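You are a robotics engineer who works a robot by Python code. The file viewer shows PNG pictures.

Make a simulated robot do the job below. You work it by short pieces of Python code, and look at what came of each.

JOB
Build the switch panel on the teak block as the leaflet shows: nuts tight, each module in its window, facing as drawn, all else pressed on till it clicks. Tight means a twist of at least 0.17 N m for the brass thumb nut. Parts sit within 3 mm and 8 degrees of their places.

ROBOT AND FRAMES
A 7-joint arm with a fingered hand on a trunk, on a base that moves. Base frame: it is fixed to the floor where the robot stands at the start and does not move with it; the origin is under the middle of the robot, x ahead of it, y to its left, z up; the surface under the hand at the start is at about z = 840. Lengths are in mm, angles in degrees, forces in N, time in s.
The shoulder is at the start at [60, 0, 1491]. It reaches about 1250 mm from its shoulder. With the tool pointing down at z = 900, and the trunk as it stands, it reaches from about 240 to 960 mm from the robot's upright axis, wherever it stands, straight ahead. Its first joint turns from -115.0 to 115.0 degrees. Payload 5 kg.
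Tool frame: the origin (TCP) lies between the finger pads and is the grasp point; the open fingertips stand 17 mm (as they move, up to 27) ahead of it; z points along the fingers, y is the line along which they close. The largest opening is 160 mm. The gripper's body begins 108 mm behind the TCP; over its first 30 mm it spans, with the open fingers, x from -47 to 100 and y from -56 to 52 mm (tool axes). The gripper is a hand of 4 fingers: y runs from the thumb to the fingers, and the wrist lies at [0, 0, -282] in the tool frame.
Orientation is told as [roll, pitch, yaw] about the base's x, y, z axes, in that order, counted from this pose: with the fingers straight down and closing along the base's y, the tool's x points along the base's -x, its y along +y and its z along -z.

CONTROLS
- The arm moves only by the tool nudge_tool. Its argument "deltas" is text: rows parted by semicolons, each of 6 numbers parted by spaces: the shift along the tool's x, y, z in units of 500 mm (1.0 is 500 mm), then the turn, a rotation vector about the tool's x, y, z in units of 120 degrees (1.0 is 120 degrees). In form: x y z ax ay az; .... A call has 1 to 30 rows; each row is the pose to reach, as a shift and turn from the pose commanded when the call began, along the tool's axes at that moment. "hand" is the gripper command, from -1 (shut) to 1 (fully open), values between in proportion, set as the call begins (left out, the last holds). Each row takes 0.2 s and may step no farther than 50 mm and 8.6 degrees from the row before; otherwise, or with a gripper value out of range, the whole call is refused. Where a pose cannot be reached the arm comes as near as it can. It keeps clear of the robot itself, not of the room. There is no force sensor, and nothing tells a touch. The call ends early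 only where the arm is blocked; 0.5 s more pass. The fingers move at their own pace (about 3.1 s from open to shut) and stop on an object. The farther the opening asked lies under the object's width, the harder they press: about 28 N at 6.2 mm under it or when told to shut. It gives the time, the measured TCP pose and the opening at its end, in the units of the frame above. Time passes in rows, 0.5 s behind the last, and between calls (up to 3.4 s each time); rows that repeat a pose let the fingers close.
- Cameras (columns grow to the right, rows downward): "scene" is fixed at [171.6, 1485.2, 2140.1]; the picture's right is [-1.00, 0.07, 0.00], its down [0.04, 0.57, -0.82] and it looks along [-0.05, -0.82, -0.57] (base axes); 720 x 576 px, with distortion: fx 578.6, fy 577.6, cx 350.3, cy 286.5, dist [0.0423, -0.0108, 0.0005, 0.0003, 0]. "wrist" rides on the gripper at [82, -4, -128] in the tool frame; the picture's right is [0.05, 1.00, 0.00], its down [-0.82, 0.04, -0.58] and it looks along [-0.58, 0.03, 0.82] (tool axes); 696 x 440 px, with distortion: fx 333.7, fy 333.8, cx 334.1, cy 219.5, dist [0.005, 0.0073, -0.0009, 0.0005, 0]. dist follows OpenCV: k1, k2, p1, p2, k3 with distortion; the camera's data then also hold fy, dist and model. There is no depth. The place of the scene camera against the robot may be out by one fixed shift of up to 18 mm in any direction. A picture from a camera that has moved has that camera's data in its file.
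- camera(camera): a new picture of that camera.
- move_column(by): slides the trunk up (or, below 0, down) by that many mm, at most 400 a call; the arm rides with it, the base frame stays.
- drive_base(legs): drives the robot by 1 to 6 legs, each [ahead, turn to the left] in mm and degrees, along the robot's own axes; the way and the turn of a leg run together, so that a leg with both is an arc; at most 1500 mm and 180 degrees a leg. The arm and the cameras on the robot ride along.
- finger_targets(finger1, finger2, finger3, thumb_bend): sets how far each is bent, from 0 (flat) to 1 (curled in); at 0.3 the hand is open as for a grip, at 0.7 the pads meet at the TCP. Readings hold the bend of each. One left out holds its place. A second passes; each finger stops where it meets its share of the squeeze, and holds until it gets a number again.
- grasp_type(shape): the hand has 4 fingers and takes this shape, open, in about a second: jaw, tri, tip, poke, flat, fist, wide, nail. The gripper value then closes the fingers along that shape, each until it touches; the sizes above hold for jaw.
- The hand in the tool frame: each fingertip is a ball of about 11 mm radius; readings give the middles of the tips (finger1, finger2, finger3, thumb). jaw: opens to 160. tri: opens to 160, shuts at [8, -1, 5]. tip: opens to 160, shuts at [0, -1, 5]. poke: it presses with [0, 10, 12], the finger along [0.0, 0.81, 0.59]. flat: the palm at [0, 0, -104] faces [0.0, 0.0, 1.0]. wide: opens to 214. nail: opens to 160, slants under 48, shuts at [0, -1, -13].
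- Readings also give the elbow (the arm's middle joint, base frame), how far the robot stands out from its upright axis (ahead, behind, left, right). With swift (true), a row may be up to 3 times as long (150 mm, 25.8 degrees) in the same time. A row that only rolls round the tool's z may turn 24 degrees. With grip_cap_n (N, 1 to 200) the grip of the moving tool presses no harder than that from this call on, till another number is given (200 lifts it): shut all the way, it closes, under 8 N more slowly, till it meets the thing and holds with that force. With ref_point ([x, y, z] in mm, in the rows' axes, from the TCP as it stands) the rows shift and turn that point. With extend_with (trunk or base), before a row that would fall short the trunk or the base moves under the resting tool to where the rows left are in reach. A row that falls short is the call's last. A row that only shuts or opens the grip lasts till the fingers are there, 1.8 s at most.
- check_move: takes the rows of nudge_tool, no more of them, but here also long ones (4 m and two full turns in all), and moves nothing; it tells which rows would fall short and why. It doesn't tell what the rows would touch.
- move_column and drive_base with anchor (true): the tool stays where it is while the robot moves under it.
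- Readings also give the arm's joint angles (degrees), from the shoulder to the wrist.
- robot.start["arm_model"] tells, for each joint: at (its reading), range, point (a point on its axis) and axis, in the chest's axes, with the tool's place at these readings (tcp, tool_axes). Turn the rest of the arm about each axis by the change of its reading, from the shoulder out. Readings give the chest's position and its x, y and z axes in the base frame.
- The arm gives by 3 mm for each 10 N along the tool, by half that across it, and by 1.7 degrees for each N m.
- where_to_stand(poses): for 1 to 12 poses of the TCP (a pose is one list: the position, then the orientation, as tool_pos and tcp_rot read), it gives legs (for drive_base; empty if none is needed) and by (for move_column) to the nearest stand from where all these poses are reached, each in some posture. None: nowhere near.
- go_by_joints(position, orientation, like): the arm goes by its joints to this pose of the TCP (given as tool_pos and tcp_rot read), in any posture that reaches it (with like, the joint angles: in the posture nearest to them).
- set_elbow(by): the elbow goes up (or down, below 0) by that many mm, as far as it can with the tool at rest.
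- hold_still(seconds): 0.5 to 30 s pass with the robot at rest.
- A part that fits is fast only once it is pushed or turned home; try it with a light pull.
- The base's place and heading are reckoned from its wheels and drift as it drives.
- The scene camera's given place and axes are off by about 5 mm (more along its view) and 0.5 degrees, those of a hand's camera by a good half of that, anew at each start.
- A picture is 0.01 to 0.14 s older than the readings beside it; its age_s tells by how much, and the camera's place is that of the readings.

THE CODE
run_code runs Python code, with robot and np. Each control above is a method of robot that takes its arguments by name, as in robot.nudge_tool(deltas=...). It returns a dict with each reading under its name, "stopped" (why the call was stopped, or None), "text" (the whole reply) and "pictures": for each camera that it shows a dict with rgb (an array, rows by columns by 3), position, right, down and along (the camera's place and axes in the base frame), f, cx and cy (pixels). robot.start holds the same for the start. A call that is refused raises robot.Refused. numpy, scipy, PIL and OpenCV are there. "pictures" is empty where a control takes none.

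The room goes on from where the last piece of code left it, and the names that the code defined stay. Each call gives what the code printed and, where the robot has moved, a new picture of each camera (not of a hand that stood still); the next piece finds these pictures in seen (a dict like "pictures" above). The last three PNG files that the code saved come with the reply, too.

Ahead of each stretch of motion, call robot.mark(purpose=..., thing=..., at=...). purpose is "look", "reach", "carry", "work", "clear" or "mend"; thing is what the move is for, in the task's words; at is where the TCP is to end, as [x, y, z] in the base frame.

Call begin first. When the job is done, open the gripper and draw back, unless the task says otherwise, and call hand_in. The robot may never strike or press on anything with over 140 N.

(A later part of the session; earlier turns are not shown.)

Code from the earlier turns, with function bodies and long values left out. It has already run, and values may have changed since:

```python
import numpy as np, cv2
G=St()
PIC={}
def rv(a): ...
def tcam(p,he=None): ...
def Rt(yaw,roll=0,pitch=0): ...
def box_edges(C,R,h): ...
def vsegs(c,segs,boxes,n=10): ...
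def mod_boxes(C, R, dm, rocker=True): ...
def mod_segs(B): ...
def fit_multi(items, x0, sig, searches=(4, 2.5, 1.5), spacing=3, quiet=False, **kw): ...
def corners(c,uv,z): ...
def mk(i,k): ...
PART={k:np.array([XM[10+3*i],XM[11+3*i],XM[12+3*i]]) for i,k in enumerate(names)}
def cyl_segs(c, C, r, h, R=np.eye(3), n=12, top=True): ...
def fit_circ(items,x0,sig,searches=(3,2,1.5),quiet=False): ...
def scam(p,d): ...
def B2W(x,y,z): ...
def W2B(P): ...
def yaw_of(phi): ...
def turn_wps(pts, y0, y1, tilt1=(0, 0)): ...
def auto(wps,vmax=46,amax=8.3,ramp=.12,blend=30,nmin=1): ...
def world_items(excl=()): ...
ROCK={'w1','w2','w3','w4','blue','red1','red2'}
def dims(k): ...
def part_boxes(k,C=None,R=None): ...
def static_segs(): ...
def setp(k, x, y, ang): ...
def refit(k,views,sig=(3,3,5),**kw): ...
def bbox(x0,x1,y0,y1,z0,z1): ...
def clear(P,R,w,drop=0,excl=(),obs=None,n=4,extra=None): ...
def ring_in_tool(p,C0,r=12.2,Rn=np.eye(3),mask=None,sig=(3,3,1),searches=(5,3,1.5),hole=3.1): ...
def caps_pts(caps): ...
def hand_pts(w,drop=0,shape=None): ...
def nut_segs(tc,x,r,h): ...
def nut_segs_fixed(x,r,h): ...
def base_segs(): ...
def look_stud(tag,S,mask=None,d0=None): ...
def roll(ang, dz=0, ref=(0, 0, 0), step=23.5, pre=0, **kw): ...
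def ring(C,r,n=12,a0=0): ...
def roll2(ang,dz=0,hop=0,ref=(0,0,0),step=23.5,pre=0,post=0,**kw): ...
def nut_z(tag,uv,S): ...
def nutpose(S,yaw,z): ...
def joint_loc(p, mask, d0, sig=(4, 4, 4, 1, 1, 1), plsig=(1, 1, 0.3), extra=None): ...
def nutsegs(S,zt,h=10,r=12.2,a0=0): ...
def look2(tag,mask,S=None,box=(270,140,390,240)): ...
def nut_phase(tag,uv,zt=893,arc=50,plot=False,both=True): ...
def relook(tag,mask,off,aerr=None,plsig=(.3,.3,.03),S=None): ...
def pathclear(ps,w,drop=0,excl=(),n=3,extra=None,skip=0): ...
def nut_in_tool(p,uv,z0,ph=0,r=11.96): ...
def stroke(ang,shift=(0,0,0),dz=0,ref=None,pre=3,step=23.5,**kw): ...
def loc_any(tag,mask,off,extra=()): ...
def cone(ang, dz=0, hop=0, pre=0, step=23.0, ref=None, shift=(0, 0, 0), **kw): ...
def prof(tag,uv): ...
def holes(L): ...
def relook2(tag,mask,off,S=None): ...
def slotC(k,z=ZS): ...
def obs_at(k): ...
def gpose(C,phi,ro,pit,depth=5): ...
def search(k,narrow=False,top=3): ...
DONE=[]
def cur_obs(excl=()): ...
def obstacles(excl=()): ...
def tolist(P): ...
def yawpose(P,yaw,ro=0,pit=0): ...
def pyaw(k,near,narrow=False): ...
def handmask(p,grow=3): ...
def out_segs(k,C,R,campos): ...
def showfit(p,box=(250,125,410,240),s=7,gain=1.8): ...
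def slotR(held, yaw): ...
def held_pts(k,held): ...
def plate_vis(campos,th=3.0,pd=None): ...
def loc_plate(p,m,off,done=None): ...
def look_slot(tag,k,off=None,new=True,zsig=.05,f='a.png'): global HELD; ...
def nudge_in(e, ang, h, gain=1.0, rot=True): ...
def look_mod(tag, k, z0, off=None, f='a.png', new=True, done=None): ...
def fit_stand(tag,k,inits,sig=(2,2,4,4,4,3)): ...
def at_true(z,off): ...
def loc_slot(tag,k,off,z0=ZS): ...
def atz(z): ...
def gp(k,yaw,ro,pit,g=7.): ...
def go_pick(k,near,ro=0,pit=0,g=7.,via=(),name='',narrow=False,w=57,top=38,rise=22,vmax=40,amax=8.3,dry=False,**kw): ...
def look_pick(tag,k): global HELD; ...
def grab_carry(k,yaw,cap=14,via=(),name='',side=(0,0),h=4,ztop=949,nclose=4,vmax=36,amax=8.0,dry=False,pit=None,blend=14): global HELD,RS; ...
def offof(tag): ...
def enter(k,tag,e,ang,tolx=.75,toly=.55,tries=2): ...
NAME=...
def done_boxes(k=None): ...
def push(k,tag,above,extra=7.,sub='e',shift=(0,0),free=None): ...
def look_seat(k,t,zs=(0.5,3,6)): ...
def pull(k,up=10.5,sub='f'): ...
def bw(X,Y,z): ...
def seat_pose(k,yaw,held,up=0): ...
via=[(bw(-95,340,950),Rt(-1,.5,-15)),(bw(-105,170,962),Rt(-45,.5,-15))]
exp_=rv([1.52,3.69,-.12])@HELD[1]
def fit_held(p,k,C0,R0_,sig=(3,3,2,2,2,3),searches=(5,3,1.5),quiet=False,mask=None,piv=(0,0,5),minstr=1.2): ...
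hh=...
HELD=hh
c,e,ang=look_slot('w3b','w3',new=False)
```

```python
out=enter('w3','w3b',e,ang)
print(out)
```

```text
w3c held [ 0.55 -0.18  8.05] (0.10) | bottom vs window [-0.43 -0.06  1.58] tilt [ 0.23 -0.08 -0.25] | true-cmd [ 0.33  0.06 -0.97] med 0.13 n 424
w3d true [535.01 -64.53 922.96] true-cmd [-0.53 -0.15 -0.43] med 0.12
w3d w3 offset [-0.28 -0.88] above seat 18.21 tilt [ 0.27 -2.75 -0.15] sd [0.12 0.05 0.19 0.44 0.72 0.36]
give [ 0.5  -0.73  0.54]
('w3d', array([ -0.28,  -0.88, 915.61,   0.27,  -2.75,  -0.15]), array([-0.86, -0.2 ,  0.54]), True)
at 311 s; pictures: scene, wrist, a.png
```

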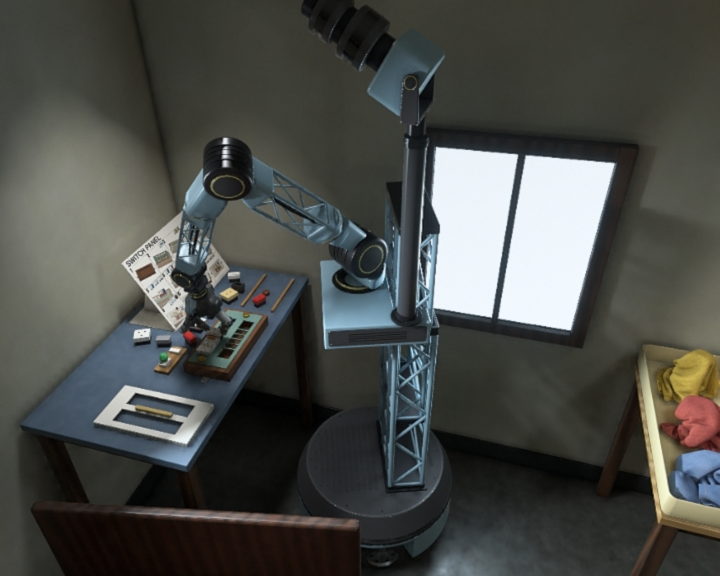

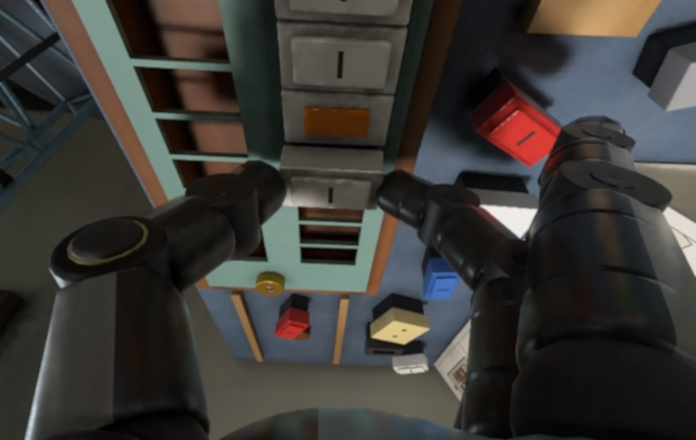

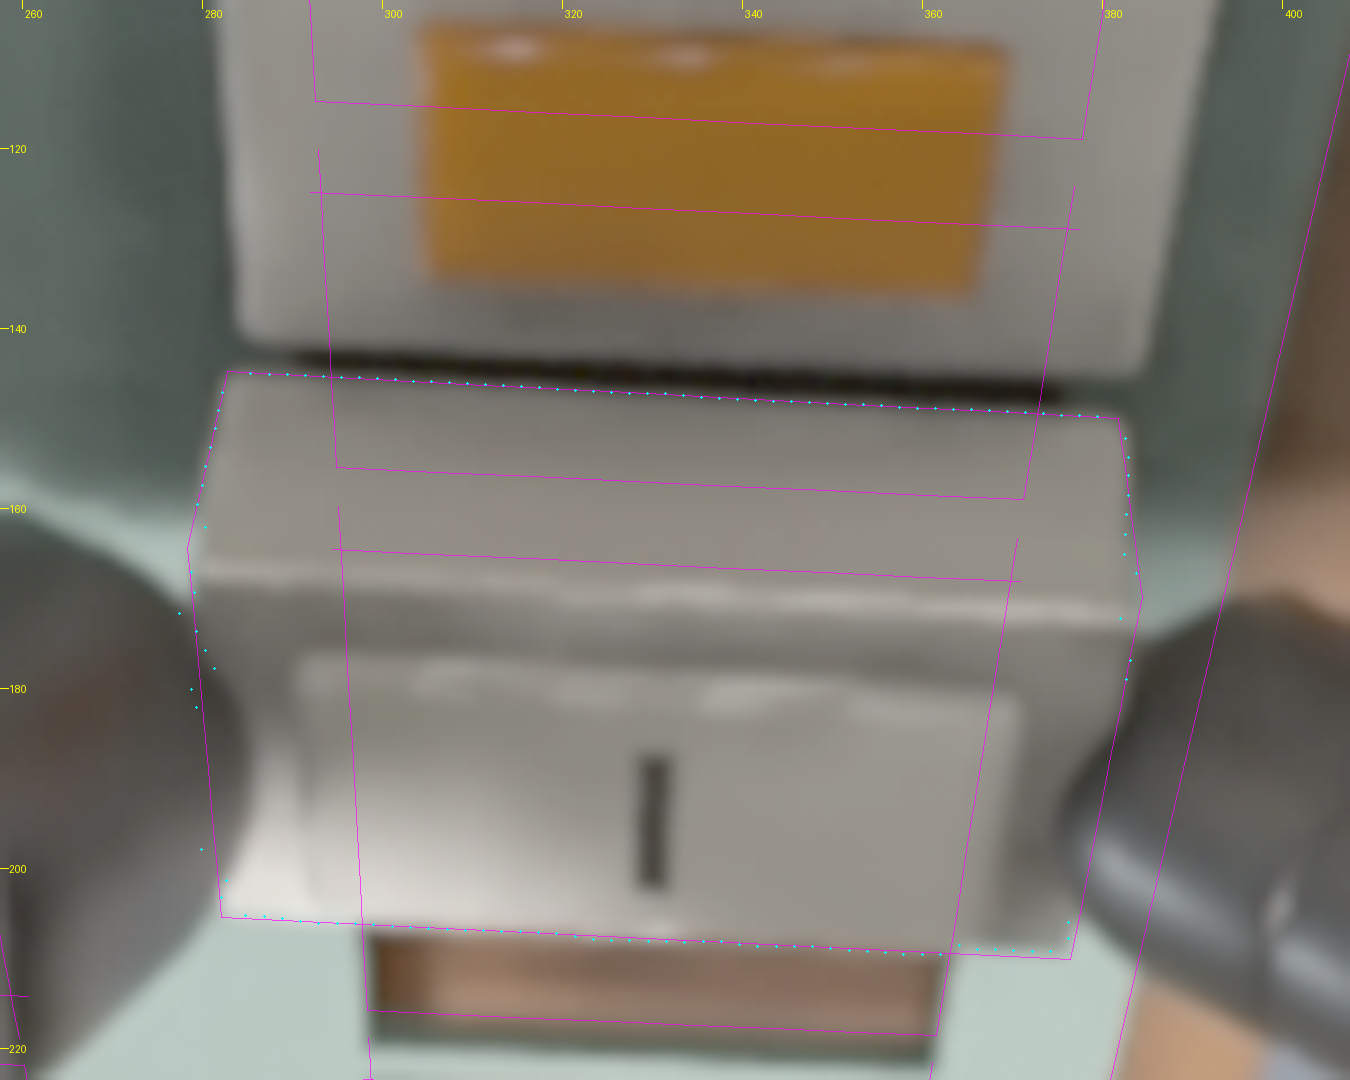

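```python
push('w3','w3d',17.3,shift=(0.2,0.6),free=-1.2)
```

```text
t=312.5 pos [536.7, -64.8, 903.3] rot [-0.5, -14.2, -111.5] w 41.6 err [ 0.7 -0.   4.2] aerr [ 0.2 -0.3 -0. ] stopped None
[[29.9, 101.1, 2.2], [0.0, 30.2, 5.9], [-29.2, 106.2, 1.0], [-0.4, -33.5, 2.9]]
w3e true [535.78 -64.83 903.56] true-cmd [-0.25 -0.04  4.47] med 0.14
force about 19 N
w3e w3 offset [0.02 0.72] above seat 0.42 tilt [-0.9  -0.24  0.04] sd [0.36 0.08 0.32 0.43 0.9  0.42]
at 313 s; pictures: scene, wrist, a.png
```

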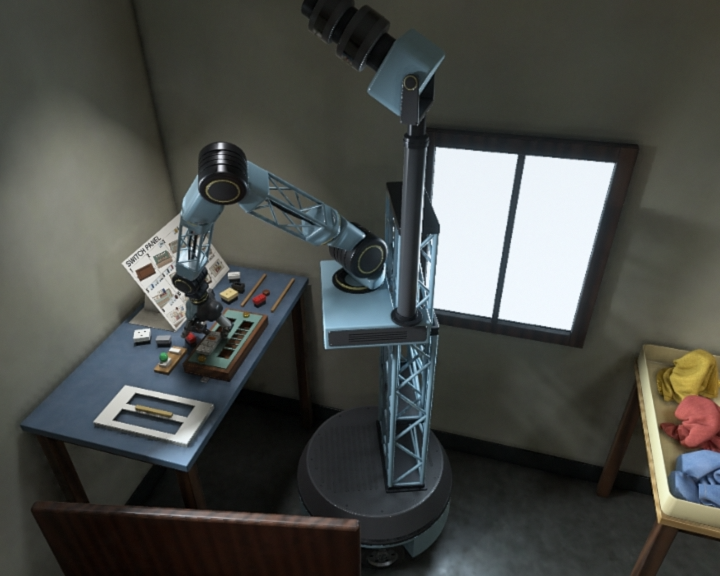

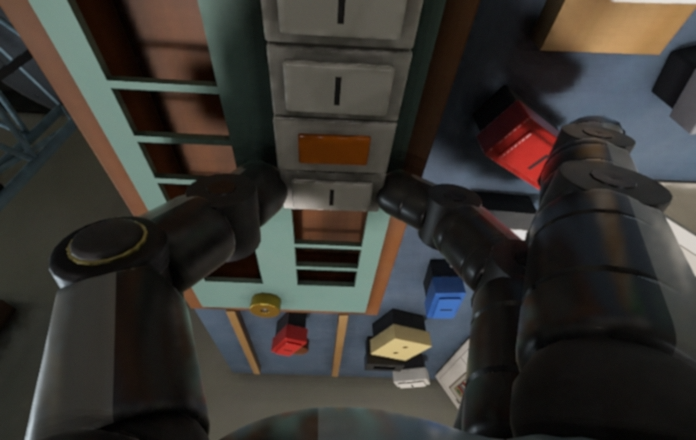

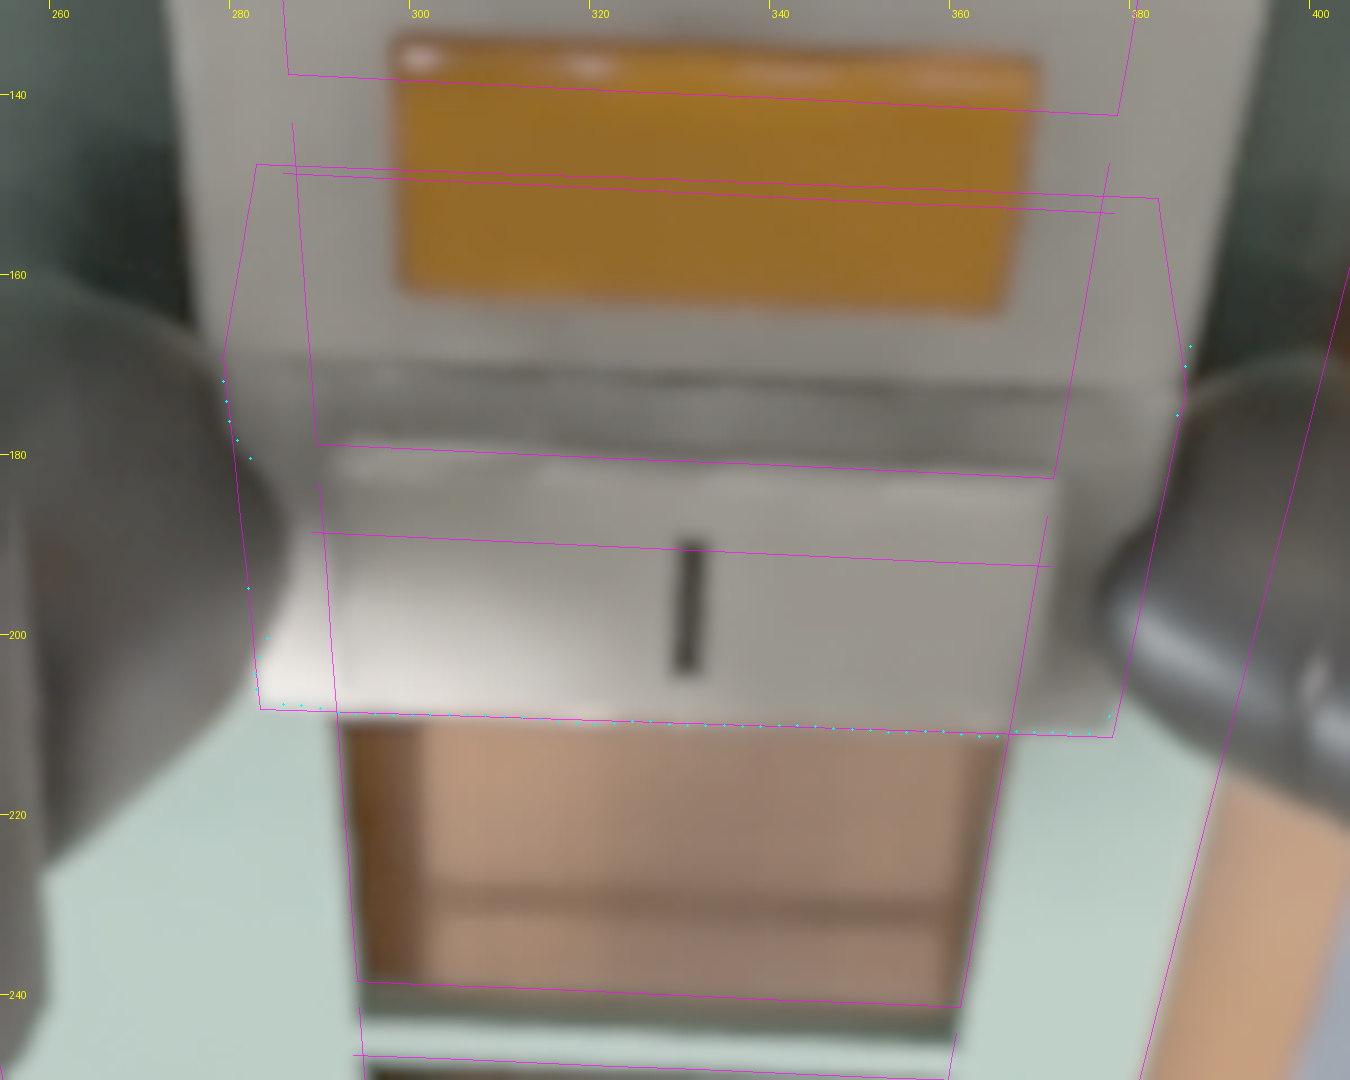

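```python
pull('w3',up=11)
print(G.last['text'])
for P_,R_,r_ in G.log[-12:]: print(r_['opening'] if 'opening' in r_ else '',{k:v for k,v in r_.items() if 'bend' in k or 'finger' in k})
```

```text
t=313.5 pos [535.9, -65.1, 906.4] rot [-0.6, -14.1, -111.5] w 40.7 err [-0.1 -0.3 -3.7] aerr [ 0.3 -0.3 -0.1] stopped None
w3f true [535.68 -65.07 906.46] true-cmd [-0.35 -0.28 -3.63] med 0.15
force about -8 N
w3f w3 offset [0.25 0.34] above seat 0.83 tilt [-0.   -0.43  0.12] sd [0.38 0.07 0.29 0.51 0.85 0.5 ]
clock: 313.5
tool_pos: [535.9, -65.1, 906.4]
tcp_rot: [-0.6, -14.1, -111.5]
gripper_width: 40.7
shape: tip
bend: [0.18, 0.6, 0.16, 0.59]
fingertips: [[29.9, 101.1, 2.2], [0.0, 30.2, 5.9], [-29.2, 106.2, 1.0], [0.1, -32.6, 3.4]]
joint angles: [-30.3, 44.0, -35.7, 126.6, 28.3, 24.2, -3.8]
elbow: [393.5, 163.2, 1575.8]
joints allow a turn about the tool's z of: [210.0, -250.0]
trunk travel left (down, up): [-597.0, 393.0]
robot x, y, heading: [-0.6, -2.7, -0.3]
stands out: [662.0, 310.0, 350.0, 350.0]
chest position: [-2.0, -0.1, 1242.1]
chest axes: [[1.0, -0.003, -0.0004], [0.003, 1.0, -0.0002], [0.0004, 0.0002, 1.0]]
 {'bend': [0.27, 0.6, 0.28, 0.59], 'fingertips': [[29.6, 94.5, 4.7], [0.0, 29.9, 6.1], [-30.0, 94.3, 3.7], [0.5, -31.5, 4.3]]}
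 {'bend': [0.27, 0.6, 0.28, 0.59], 'fingertips': [[29.6, 94.5, 4.7], [0.0, 29.9, 6.1], [-30.0, 94.3, 3.7], [0.5, -31.5, 4.3]]}
 {'bend': [0.27, 0.6, 0.28, 0.59], 'fingertips': [[29.6, 94.5, 4.7], [0.0, 29.9, 6.1], [-30.0, 94.3, 3.7], [0.5, -31.5, 4.3]]}
 {'bend': [0.27, 0.61, 0.28, 0.59], 'fingertips': [[29.6, 94.5, 4.7], [0.0, 29.9, 6.1], [-30.0, 94.3, 3.7], [0.1, -32.5, 2.9]]}
 {'bend': [0.27, 0.6, 0.28, 0.59], 'fingertips': [[29.6, 94.5, 4.7], [0.0, 29.9, 6.1], [-30.0, 94.3, 3.7], [0.0, -32.8, 4.4]]}
 {'bend': [0.02, 0.55, 0.02, 0.55], 'fingertips': [[29.6, 122.8, -12.6], [-0.5, 40.5, 5.2], [-29.5, 123.2, -13.0], [-0.1, -42.4, 3.9]]}
 {'bend': [0.08, 0.6, 0.06, 0.59], 'fingertips': [[29.6, 114.7, -7.1], [0.0, 30.2, 5.9], [-30.0, 118.0, -9.2], [-0.2, -34.1, 4.2]]}
 {'bend': [0.18, 0.61, 0.16, 0.59], 'fingertips': [[29.9, 101.1, 2.2], [0.0, 30.2, 5.9], [-29.2, 106.2, 1.0], [-0.2, -34.1, 4.2]]}
 {'bend': [0.18, 0.61, 0.16, 0.59], 'fingertips': [[29.9, 101.1, 2.2], [0.0, 30.2, 5.9], [-29.2, 106.2, 1.0], [-0.2, -34.1, 4.2]]}
 {'bend': [0.18, 0.6, 0.16, 0.59], 'fingertips': [[29.9, 101.1, 2.2], [0.0, 30.2, 5.9], [-29.2, 106.2, 1.0], [-0.2, -34.1, 4.2]]}
 {'bend': [0.18, 0.6, 0.16, 0.59], 'fingertips': [[29.9, 101.1, 2.2], [0.0, 30.2, 5.9], [-29.2, 106.2, 1.0], [-0.4, -33.5, 2.9]]}
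 {'bend': [0.18, 0.6, 0.16, 0.59], 'fingertips': [[29.9, 101.1, 2.2], [0.0, 30.2, 5.9], [-29.2, 106.2, 1.0], [0.1, -32.6, 3.4]]}
at 313 s; pictures: scene, wrist, a.png
```

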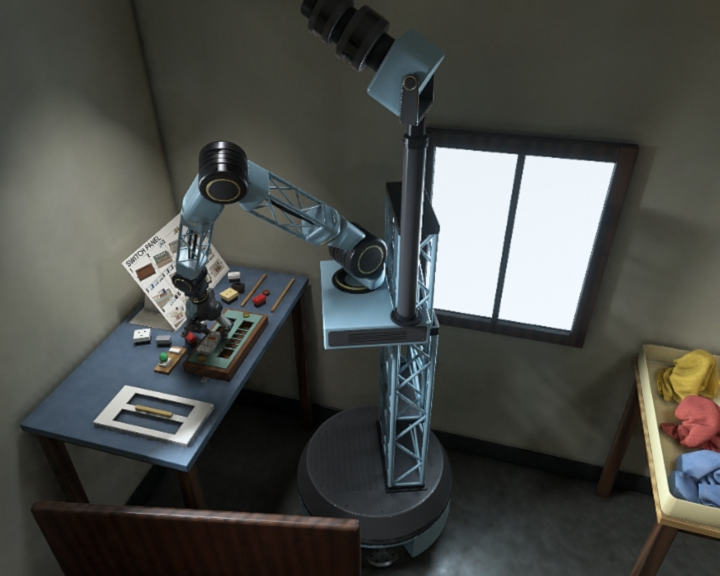

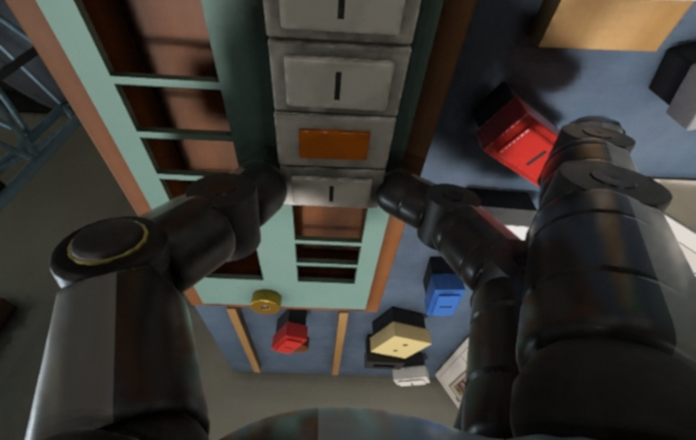

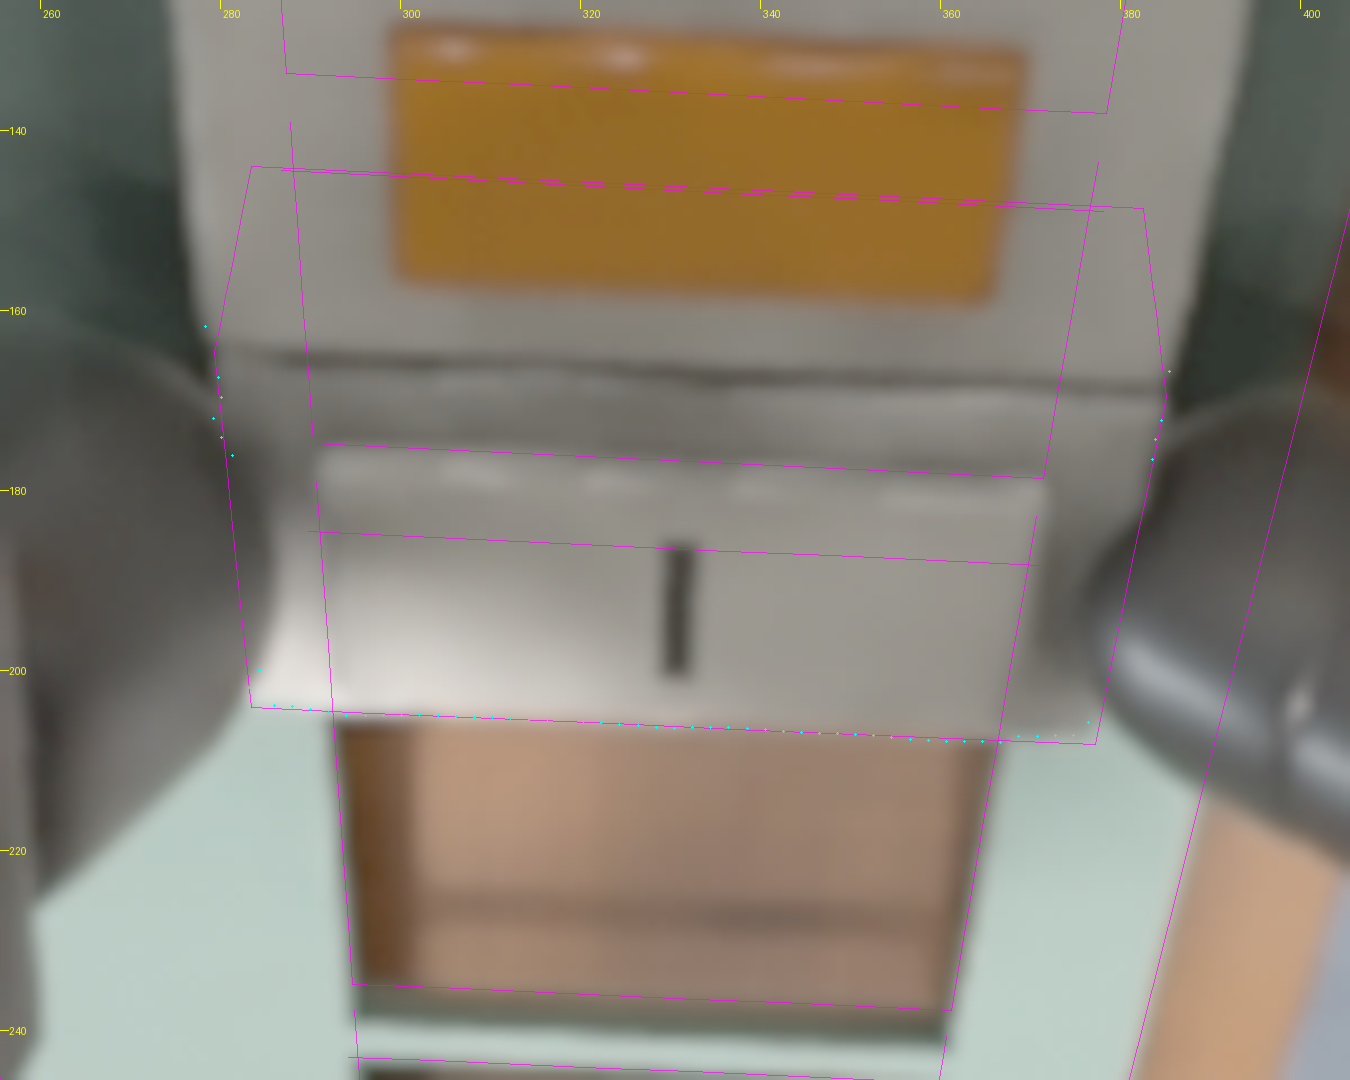

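```python
DONE.append('w3')
for P_,R_,r_ in G.log[-45:]: print(r_['clock'],r_['gripper_width'],r_['shape'],r_['bend'],np.array(r_['fingertips'])[[0,2],1:].ravel())
for k in ('blue','w4','reg'): search(k)
```

```text
240.4 19.7 tip [0.15, 0.67, 0.16, 0.65] [108.2  -2.6 107.9  -2. ]
242.9 33.9 tip [0.02, 0.62, 0.05, 0.62] [123.1 -13.  119.2  -9.5]
244.2 19.9 tip [0.09, 0.68, 0.1, 0.64] [114.2  -5.6 112.7  -5.3]
245.7 20.7 tip [0.12, 0.67, 0.12, 0.64] [113.2  -6.  112.7  -5.3]
247.1 20.1 tip [0.15, 0.67, 0.15, 0.65] [108.9  -3.5 109.4  -3.4]
248.6 19.8 tip [0.15, 0.67, 0.16, 0.65] [108.9  -3.5 108.7  -4.3]
250.7 20.1 tip [0.14, 0.67, 0.14, 0.65] [111.1  -4.2 110.5  -4.2]
252.4 27.1 tip [0.02, 0.63, 0.02, 0.63] [123.3 -12.4 124.4 -14.6]
254.0 13.6 tip [0.08, 0.67, 0.09, 0.66] [117.6 -10.  116.   -8. ]
255.5 14.8 tip [0.1, 0.67, 0.1, 0.66] [115.3  -7.6 116.   -6.8]
256.7 15.5 tip [0.1, 0.66, 0.1, 0.66] [115.3  -7.6 116.   -6.8]
258.0 36.5 tip [0.02, 0.6, 0.02, 0.61] [122.7 -13.  123.2 -12.5]
259.6 56.5 tip [0.03, 0.56, 0.03, 0.56] [122.5 -12.2 121.7 -11.5]
260.9 41.5 tip [0.09, 0.6, 0.09, 0.59] [117.   -9.3 116.9  -8.6]
262.4 40.4 tip [0.27, 0.6, 0.27, 0.59] [95.5  3.6 95.2  3.9]
264.2 40.4 tip [0.27, 0.6, 0.27, 0.59] [95.5  3.6 95.2  3.9]
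264.8 40.4 tip [0.27, 0.6, 0.27, 0.59] [95.5  3.6 95.2  3.9]
265.9 40.5 tip [0.27, 0.6, 0.27, 0.59] [95.5  3.6 95.2  3.9]
266.8 40.6 tip [0.27, 0.6, 0.27, 0.59] [95.5  3.6 95.2  3.9]
268.2 54.1 tip [0.03, 0.56, 0.03, 0.56] [123.7 -13.2 123.  -13.1]
271.7 7.3 tip [0.02, 0.7, 0.02, 0.68] [125.  -14.8 124.  -15.6]
272.6 6.9 tip [0.02, 0.7, 0.02, 0.69] [125.  -14.8 124.  -15.6]
274.5 53.6 tip [0.02, 0.56, 0.02, 0.57] [125.  -14.8 124.  -15.6]
277.0 40.4 tip [0.25, 0.6, 0.25, 0.59] [96.6  3.5 96.6  3.6]
279.1 55.9 tip [0.02, 0.56, 0.02, 0.56] [124.4 -14.7 124.1 -15.5]
280.3 41.7 tip [0.07, 0.61, 0.07, 0.59] [119.   -9.3 117.4  -9.5]
282.6 41.2 tip [0.26, 0.61, 0.27, 0.59] [94.6  4.5 95.6  3.6]
283.1 41.2 tip [0.26, 0.61, 0.27, 0.59] [94.6  4.5 95.6  3.6]
283.7 41.2 tip [0.26, 0.61, 0.27, 0.59] [94.6  4.5 95.6  3.6]
285.2 41.6 tip [0.26, 0.61, 0.27, 0.59] [94.6  4.5 95.6  3.6]
286.1 40.8 tip [0.26, 0.6, 0.27, 0.59] [94.6  4.5 95.6  3.6]
291.3 57.7 tip [0.02, 0.56, 0.02, 0.55] [125.2 -14.5 124.6 -14.9]
292.6 41.5 tip [0.07, 0.6, 0.07, 0.59] [118.4 -10.  117.9  -9.5]
295.4 41.2 tip [0.27, 0.6, 0.28, 0.59] [94.5  4.7 94.3  3.7]
296.0 41.2 tip [0.27, 0.6, 0.28, 0.59] [94.5  4.7 94.3  3.7]
296.9 41.2 tip [0.27, 0.6, 0.28, 0.59] [94.5  4.7 94.3  3.7]
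298.4 42.3 tip [0.27, 0.61, 0.28, 0.59] [94.5  4.7 94.3  3.7]
299.3 41.8 tip [0.27, 0.6, 0.28, 0.59] [94.5  4.7 94.3  3.7]
303.4 58.5 tip [0.02, 0.55, 0.02, 0.55] [122.8 -12.6 123.2 -13. ]
304.7 41.6 tip [0.08, 0.6, 0.06, 0.59] [114.7  -7.1 118.   -9.2]
309.8 41.7 tip [0.18, 0.61, 0.16, 0.59] [101.1   2.2 106.2   1. ]
310.5 41.7 tip [0.18, 0.61, 0.16, 0.59] [101.1   2.2 106.2   1. ]
311.1 41.7 tip [0.18, 0.6, 0.16, 0.59] [101.1   2.2 106.2   1. ]
312.5 41.6 tip [0.18, 0.6, 0.16, 0.59] [101.1   2.2 106.2   1. ]
313.5 40.7 tip [0.18, 0.6, 0.16, 0.59] [101.1   2.2 106.2   1. ]
blue  phi 5 (0.9, -6, -5, (2.4, 'reg', 'th'), (3.3, 'yellow', 'idle'))
blue  phi 185 (7.3, -12, 0, (9.6, 'reg', 'f2'), (12.0, 'reg', 'idle'))
w4  phi 114 (-15.5, -9, 0, (-14.0, 'leaflet', 'idle'), (-13.7, 'leaflet', 'idle'))
w4  phi 294 (11.2, -3, 5, (12.3, 'leaflet', 'th'), (13.7, 'leaflet', 'th'))
reg  phi 177 (4.2, -12, 0, (6.4, 'red1', 'f2'), (10.4, 'red1', 'f2'))
reg  phi 357 (0.6, 0, 0, (1.4, 'red1', 'th'), (6.2, 'red1', 'th'))
at 313 s; pictures: none, as the robot has not moved
```

```python
def search2(k,gone=(),narrow=False,rolls=(0,-1.5,-3,-6),g=7,pits=range(-25,26,5)):
    o=cur_obs((k,'table')+tuple(gone)); v=PART[k]; wd=(24.7 if narrow else 46)
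    y0=pyaw(k,0,narrow)
    for yw in(y0,y0-180):
        res=[]
        for ro in rolls:
            for pit in pits:
                P,R=gp(k,yw,ro,pit,g); P=P+G.off; c1=clear(P,R,wd+11,0,obs=o,n=1)[0]; c2=clear(P,R,wd-2,7,obs=o,n=1)[0]
                m=min(c1[0],c2[0]); res.append((round(min(m,12)-.8*abs(ro)-.15*abs(pit),1),ro,pit,c1,c2))
        res.sort(reverse=True); print(k,'narrow' if narrow else '','yaw %.0f phi %.0f'%(yw,(yw+201)%360),res[0],res[1])
search2('blue'); search2('w4',('blue',)); search2('reg',('blue',)); search2('reg')
g5=('blue','w4','reg')
search2('red1',g5); search2('red1',g5,True); search2('pin3',g5); search2('black',g5); search2('grey',g5+('red1','pin3')); search2('red2',g5+('black',)); search2('yellow',g5+('black',))
```

```text
blue  yaw -16 phi 185 (6.5, -1.5, 0, (7.7, 'reg', 'f2'), (8.1, 'block', 'idle')) (6.1, 0, 0, (6.9, 'reg', 'f2'), (6.1, 'reg', 'idle'))
blue  yaw -196 phi 5 (3.7, 0, -10, (5.2, 'reg', 'th'), (6.6, 'yellow', 'idle')) (3.3, 0, -5, (5.2, 'reg', 'th'), (4.1, 'yellow', 'idle'))
w4  yaw -87 phi 114 (-16.6, 0, 5, (-15.3, 'leaflet', 'idle'), (-15.8, 'leaflet', 'idle')) (-16.6, 0, 0, (-16.1, 'leaflet', 'idle'), (-16.6, 'leaflet', 'idle'))
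w4  yaw -267 phi 294 (11.2, 0, 5, (12.7, 'wallR', 'idle'), (16.1, 'wallR', 'idle')) (10.5, 0, 10, (14.5, 'wallR', 'idle'), (17.3, 'wallR', 'idle'))
reg  yaw -24 phi 177 (3.7, -1.5, 0, (4.9, 'red1', 'f2'), (5.0, 'grey', 'idle')) (3.2, 0, -5, (4.0, 'red1', 'f2'), (4.9, 'grey', 'idle'))
reg  yaw -204 phi 357 (1.7, 0, 0, (1.7, 'red1', 'th'), (7.6, 'red1', 'th')) (0.9, 0, 5, (1.6, 'red1', 'th'), (7.5, 'red1', 'th'))
reg  yaw -24 phi 177 (2.5, 0, -5, (3.2, 'blue', 'th'), (4.9, 'grey', 'idle')) (2.1, 0, 0, (3.2, 'blue', 'th'), (2.1, 'grey', 'idle'))
reg  yaw -204 phi 357 (1.7, 0, 0, (1.7, 'red1', 'th'), (7.6, 'red1', 'th')) (0.9, 0, 5, (1.6, 'red1', 'th'), (7.5, 'red1', 'th'))
red1  yaw 39 phi 240 (-12.9, 0, 5, (-12.2, 'w2', 'idle'), (-11.9, 'orange', 'idle')) (-13.3, 0, 0, (-12.1, 'w2', 'idle'), (-13.3, 'orange', 'idle'))
red1  yaw -141 phi 60 (-1.1, 0, -20, (2.7, 'leaflet', 'idle'), (1.9, 'leaflet', 'idle')) (-1.1, 0, -25, (3.8, 'leaflet', 'idle'), (2.6, 'leaflet', 'idle'))
red1 narrow yaw -51 phi 150 (-3.2, -6, 25, (12.9, 'lamp', 'idle'), (5.4, 'lamp', 'idle')) (-5.2, 0, 25, (4.7, 'lamp', 'idle'), (-1.5, 'lamp', 'idle'))
red1 narrow yaw -231 phi 330 (4.0, -6, -15, (11.1, 'board', 'th'), (12.4, 'block', 'idle')) (3.8, -6, -10, (11.1, 'board', 'th'), (10.1, 'block', 'idle'))
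pin3  yaw 7 phi 208 (11.9, 0, 0, (11.9, 'leaflet', 'palm'), (11.9, 'leaflet', 'palm')) (11.2, 0, 5, (13.5, 'leaflet', 'palm'), (13.5, 'leaflet', 'palm'))
pin3  yaw -173 phi 28 (0.8, 0, -15, (3.0, 'leaflet', 'idle'), (10.0, 'wall', 'cam')) (0.5, 0, -10, (2.0, 'leaflet', 'idle'), (6.7, 'leaflet', 'idle'))
black  yaw 69 phi 270 (8.6, -1.5, -15, (19.4, 'battens', 'f2'), (12.1, 'red2', 'idle')) (8.1, -3, -10, (19.7, 'red2', 'idle'), (12.0, 'red2', 'idle'))
black  yaw -111 phi 90 (0.5, -6, 0, (5.3, 'leaflet', 'idle'), (9.1, 'leaflet', 'idle')) (-1.1, -6, 5, (4.5, 'leaflet', 'idle'), (8.3, 'leaflet', 'idle'))
grey  yaw 87 phi 288 (9.3, 0, -15, (12.0, 'block', 'idle'), (11.6, 'block', 'idle')) (9.3, -1.5, -10, (13.0, 'block', 'idle'), (12.0, 'block', 'idle'))
grey  yaw -93 phi 108 (12.0, 0, 0, (19.5, 'board', 'th'), (18.8, 'board', 'th')) (11.2, 0, 5, (19.5, 'board', 'th'), (18.8, 'board', 'th'))
red2  yaw -46 phi 155 (1.5, -6, 5, (9.6, 'knob', 'th'), (7.1, 'block', 'idle')) (0.3, -6, 0, (9.5, 'knob', 'th'), (5.1, 'block', 'idle'))
red2  yaw -226 phi 335 (12.0, 0, 0, (14.5, 'knob', 'f2'), (16.8, 'knob', 'f2')) (11.2, 0, 5, (14.4, 'knob', 'f2'), (16.7, 'knob', 'f2'))
yellow  yaw 47 phi 248 (6.4, -6, 5, (18.9, 'block', 'idle'), (13.0, 'red2', 'idle')) (6.0, -3, 10, (10.7, 'block', 'idle'), (9.9, 'red2', 'idle'))
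yellow  yaw -133 phi 68 (-2.4, -6, 25, (6.2, 'leaflet', 'idle'), (8.7, 'leaflet', 'idle')) (-3.5, -6, 20, (4.3, 'leaflet', 'idle'), (6.9, 'leaflet', 'idle'))
at 313 s; pictures: none, as the robot has not moved
```

```python
via=[(bw(-5,36,950),Rt(-104,0,-14)),(bw(125,120,940),Rt(-22,-1.5,-1))]
go_pick('blue',-16,-1.5,0,name=NAME['blue'],dry=True,via=via,w=56)
```

```text
yaw -15.605502849807394 17 [(5.1, 'blue', 'f2', 16), (8.2, 'reg', 'f2', 16), (12.4, 'block', 'idle', 16), (16.3, 'red1', 'idle', 16), (27.6, 'w3', 'f2', 2)] True
at 313 s; pictures: scene, wrist
```

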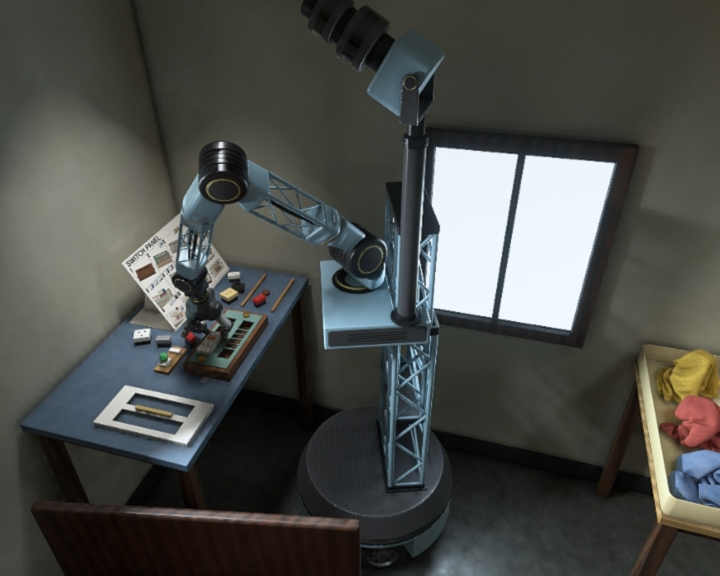

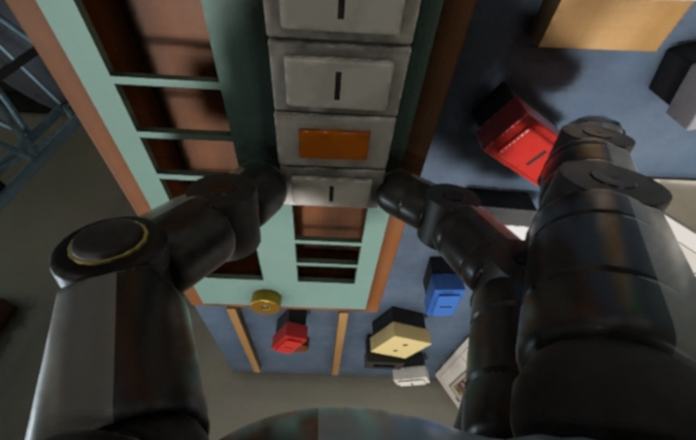

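```python
p=go_pick('blue',-16,-1.5,0,name=NAME['blue'],via=via,w=56)
```

```text
yaw -15.605502849807394 17 [(5.1, 'blue', 'f2', 16), (8.2, 'reg', 'f2', 16), (12.4, 'block', 'idle', 16), (16.3, 'red1', 'idle', 16), (27.6, 'w3', 'f2', 2)] True
t=317.3 pos [577.5, -244.3, 881.8] rot [1.8, -0.1, -16.1] w 55.4 err [ 1.3  0.6 -0.4] aerr [ 0.3 -0.2 -0.5] stopped None
blue in tool [-0.14 -1.05  6.79] err [-0.44 -0.7  -0.21] dyaw 0.4 med 0.34 | top vs pinch (world) [ 0.23 -0.8  -1.81]
at 317 s; pictures: scene, wrist, a.png
```

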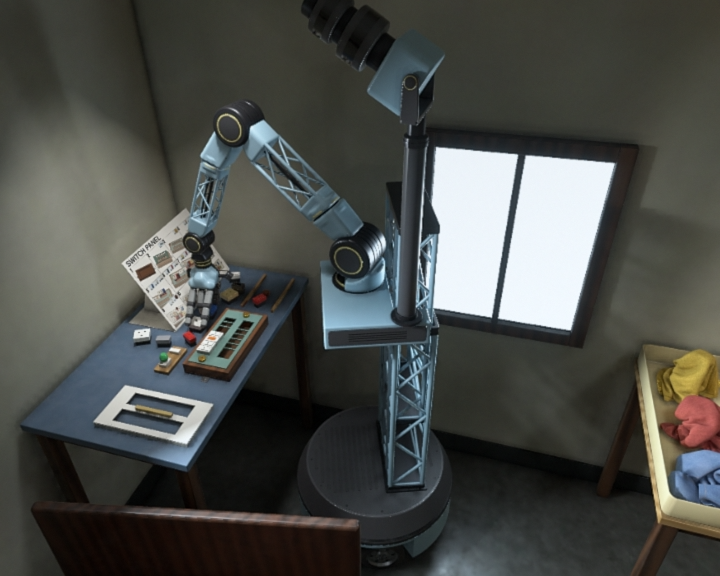

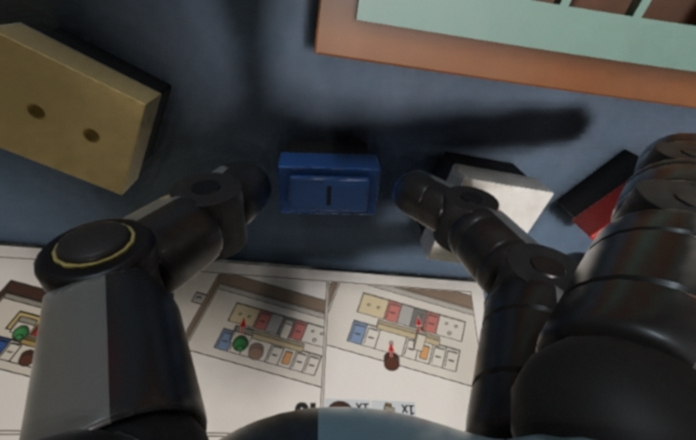

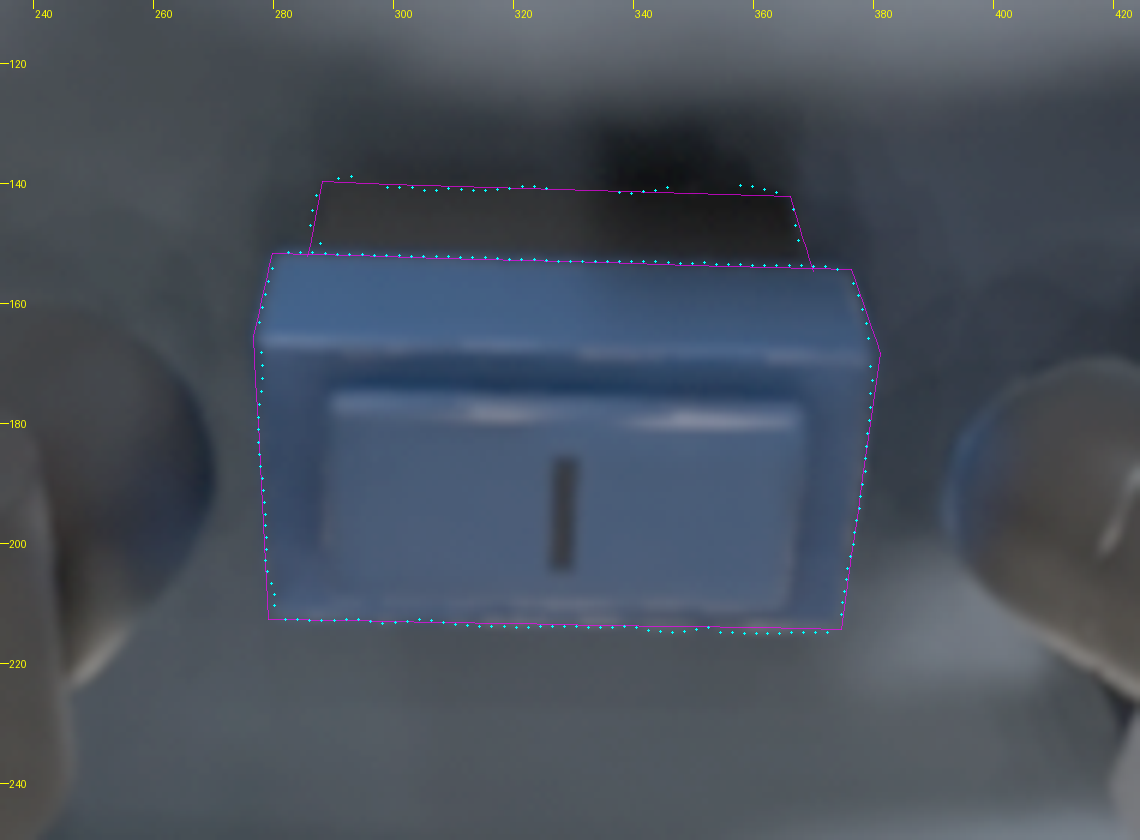

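```python
via=[(bw(136,125,950),Rt(-8,-1.5,0))]
grab_carry('blue',69,name=NAME['blue'],via=via,ztop=945,nclose=3,dry=True)
P_,R_=seat_pose('blue',69,(np.array([.3,0,7]),HELD[1]),-1.5); print(clear(P_,R_,42,18,excl=('blue',),n=5))
```

```text
14 [(5.0, 'block', 'held', 13), (6.7, 'reg', 'idle', 0), (19.1, 'nuts', 'held', 13), (31.0, 'red1', 'idle', 0), (37.8, 'yellow', 'th', 0)] True
[(1.7, 'block', 'th'), (14.0, 'nuts', 'f2'), (44.8, 'table', 'th'), (46.0, 'reg', 'th'), (76.7, 'w3', 'idle')]
at 317 s; pictures: scene, wrist
```

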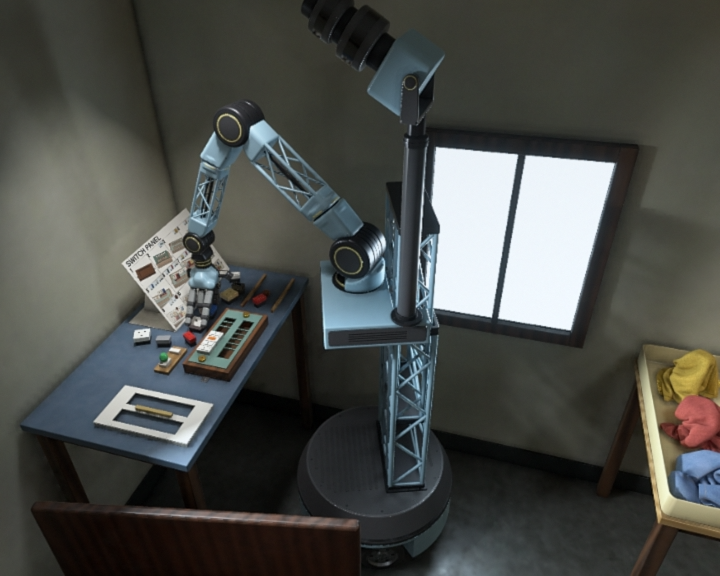

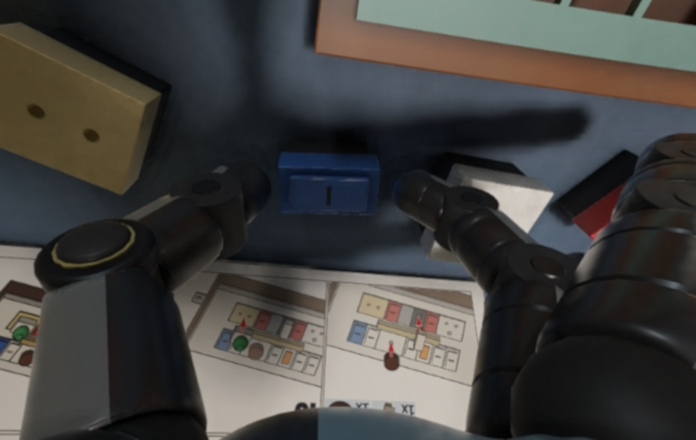

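```python
c,e,ang=grab_carry('blue',69,name=NAME['blue'],via=via,ztop=945,nclose=3)
```

```text
14 [(5.0, 'block', 'held', 13), (6.7, 'reg', 'idle', 0), (19.1, 'nuts', 'held', 13), (31.0, 'red1', 'idle', 0), (37.8, 'yellow', 'th', 0)] True
t=322.2 pos [498.4, -160.4, 926.7] rot [2.0, -0.2, 68.3] w 40.4 err [-0.  -0.4 -2.7] aerr [ 0.3 -0.2 -0.2] stopped None
[[30.2, 95.4, 5.6], [0.6, 31.6, 6.3], [-29.8, 105.1, 1.2], [-0.3, -32.7, 4.1]]
in grip [-1.18  1.67  6.81] expected [0.3 0.2 7. ] turned [3.57 5.93 1.83]
blueb held [-1.17  1.75  6.81] (0.17) | bottom vs window [ 3.  -0.1  3.4] tilt [ 3.84 -5.79 -1.94] | true-cmd [-0.46 -1.39 -2.1 ] med 0.19 n 422
at 322 s; pictures: scene, wrist, b.png, a.png
```

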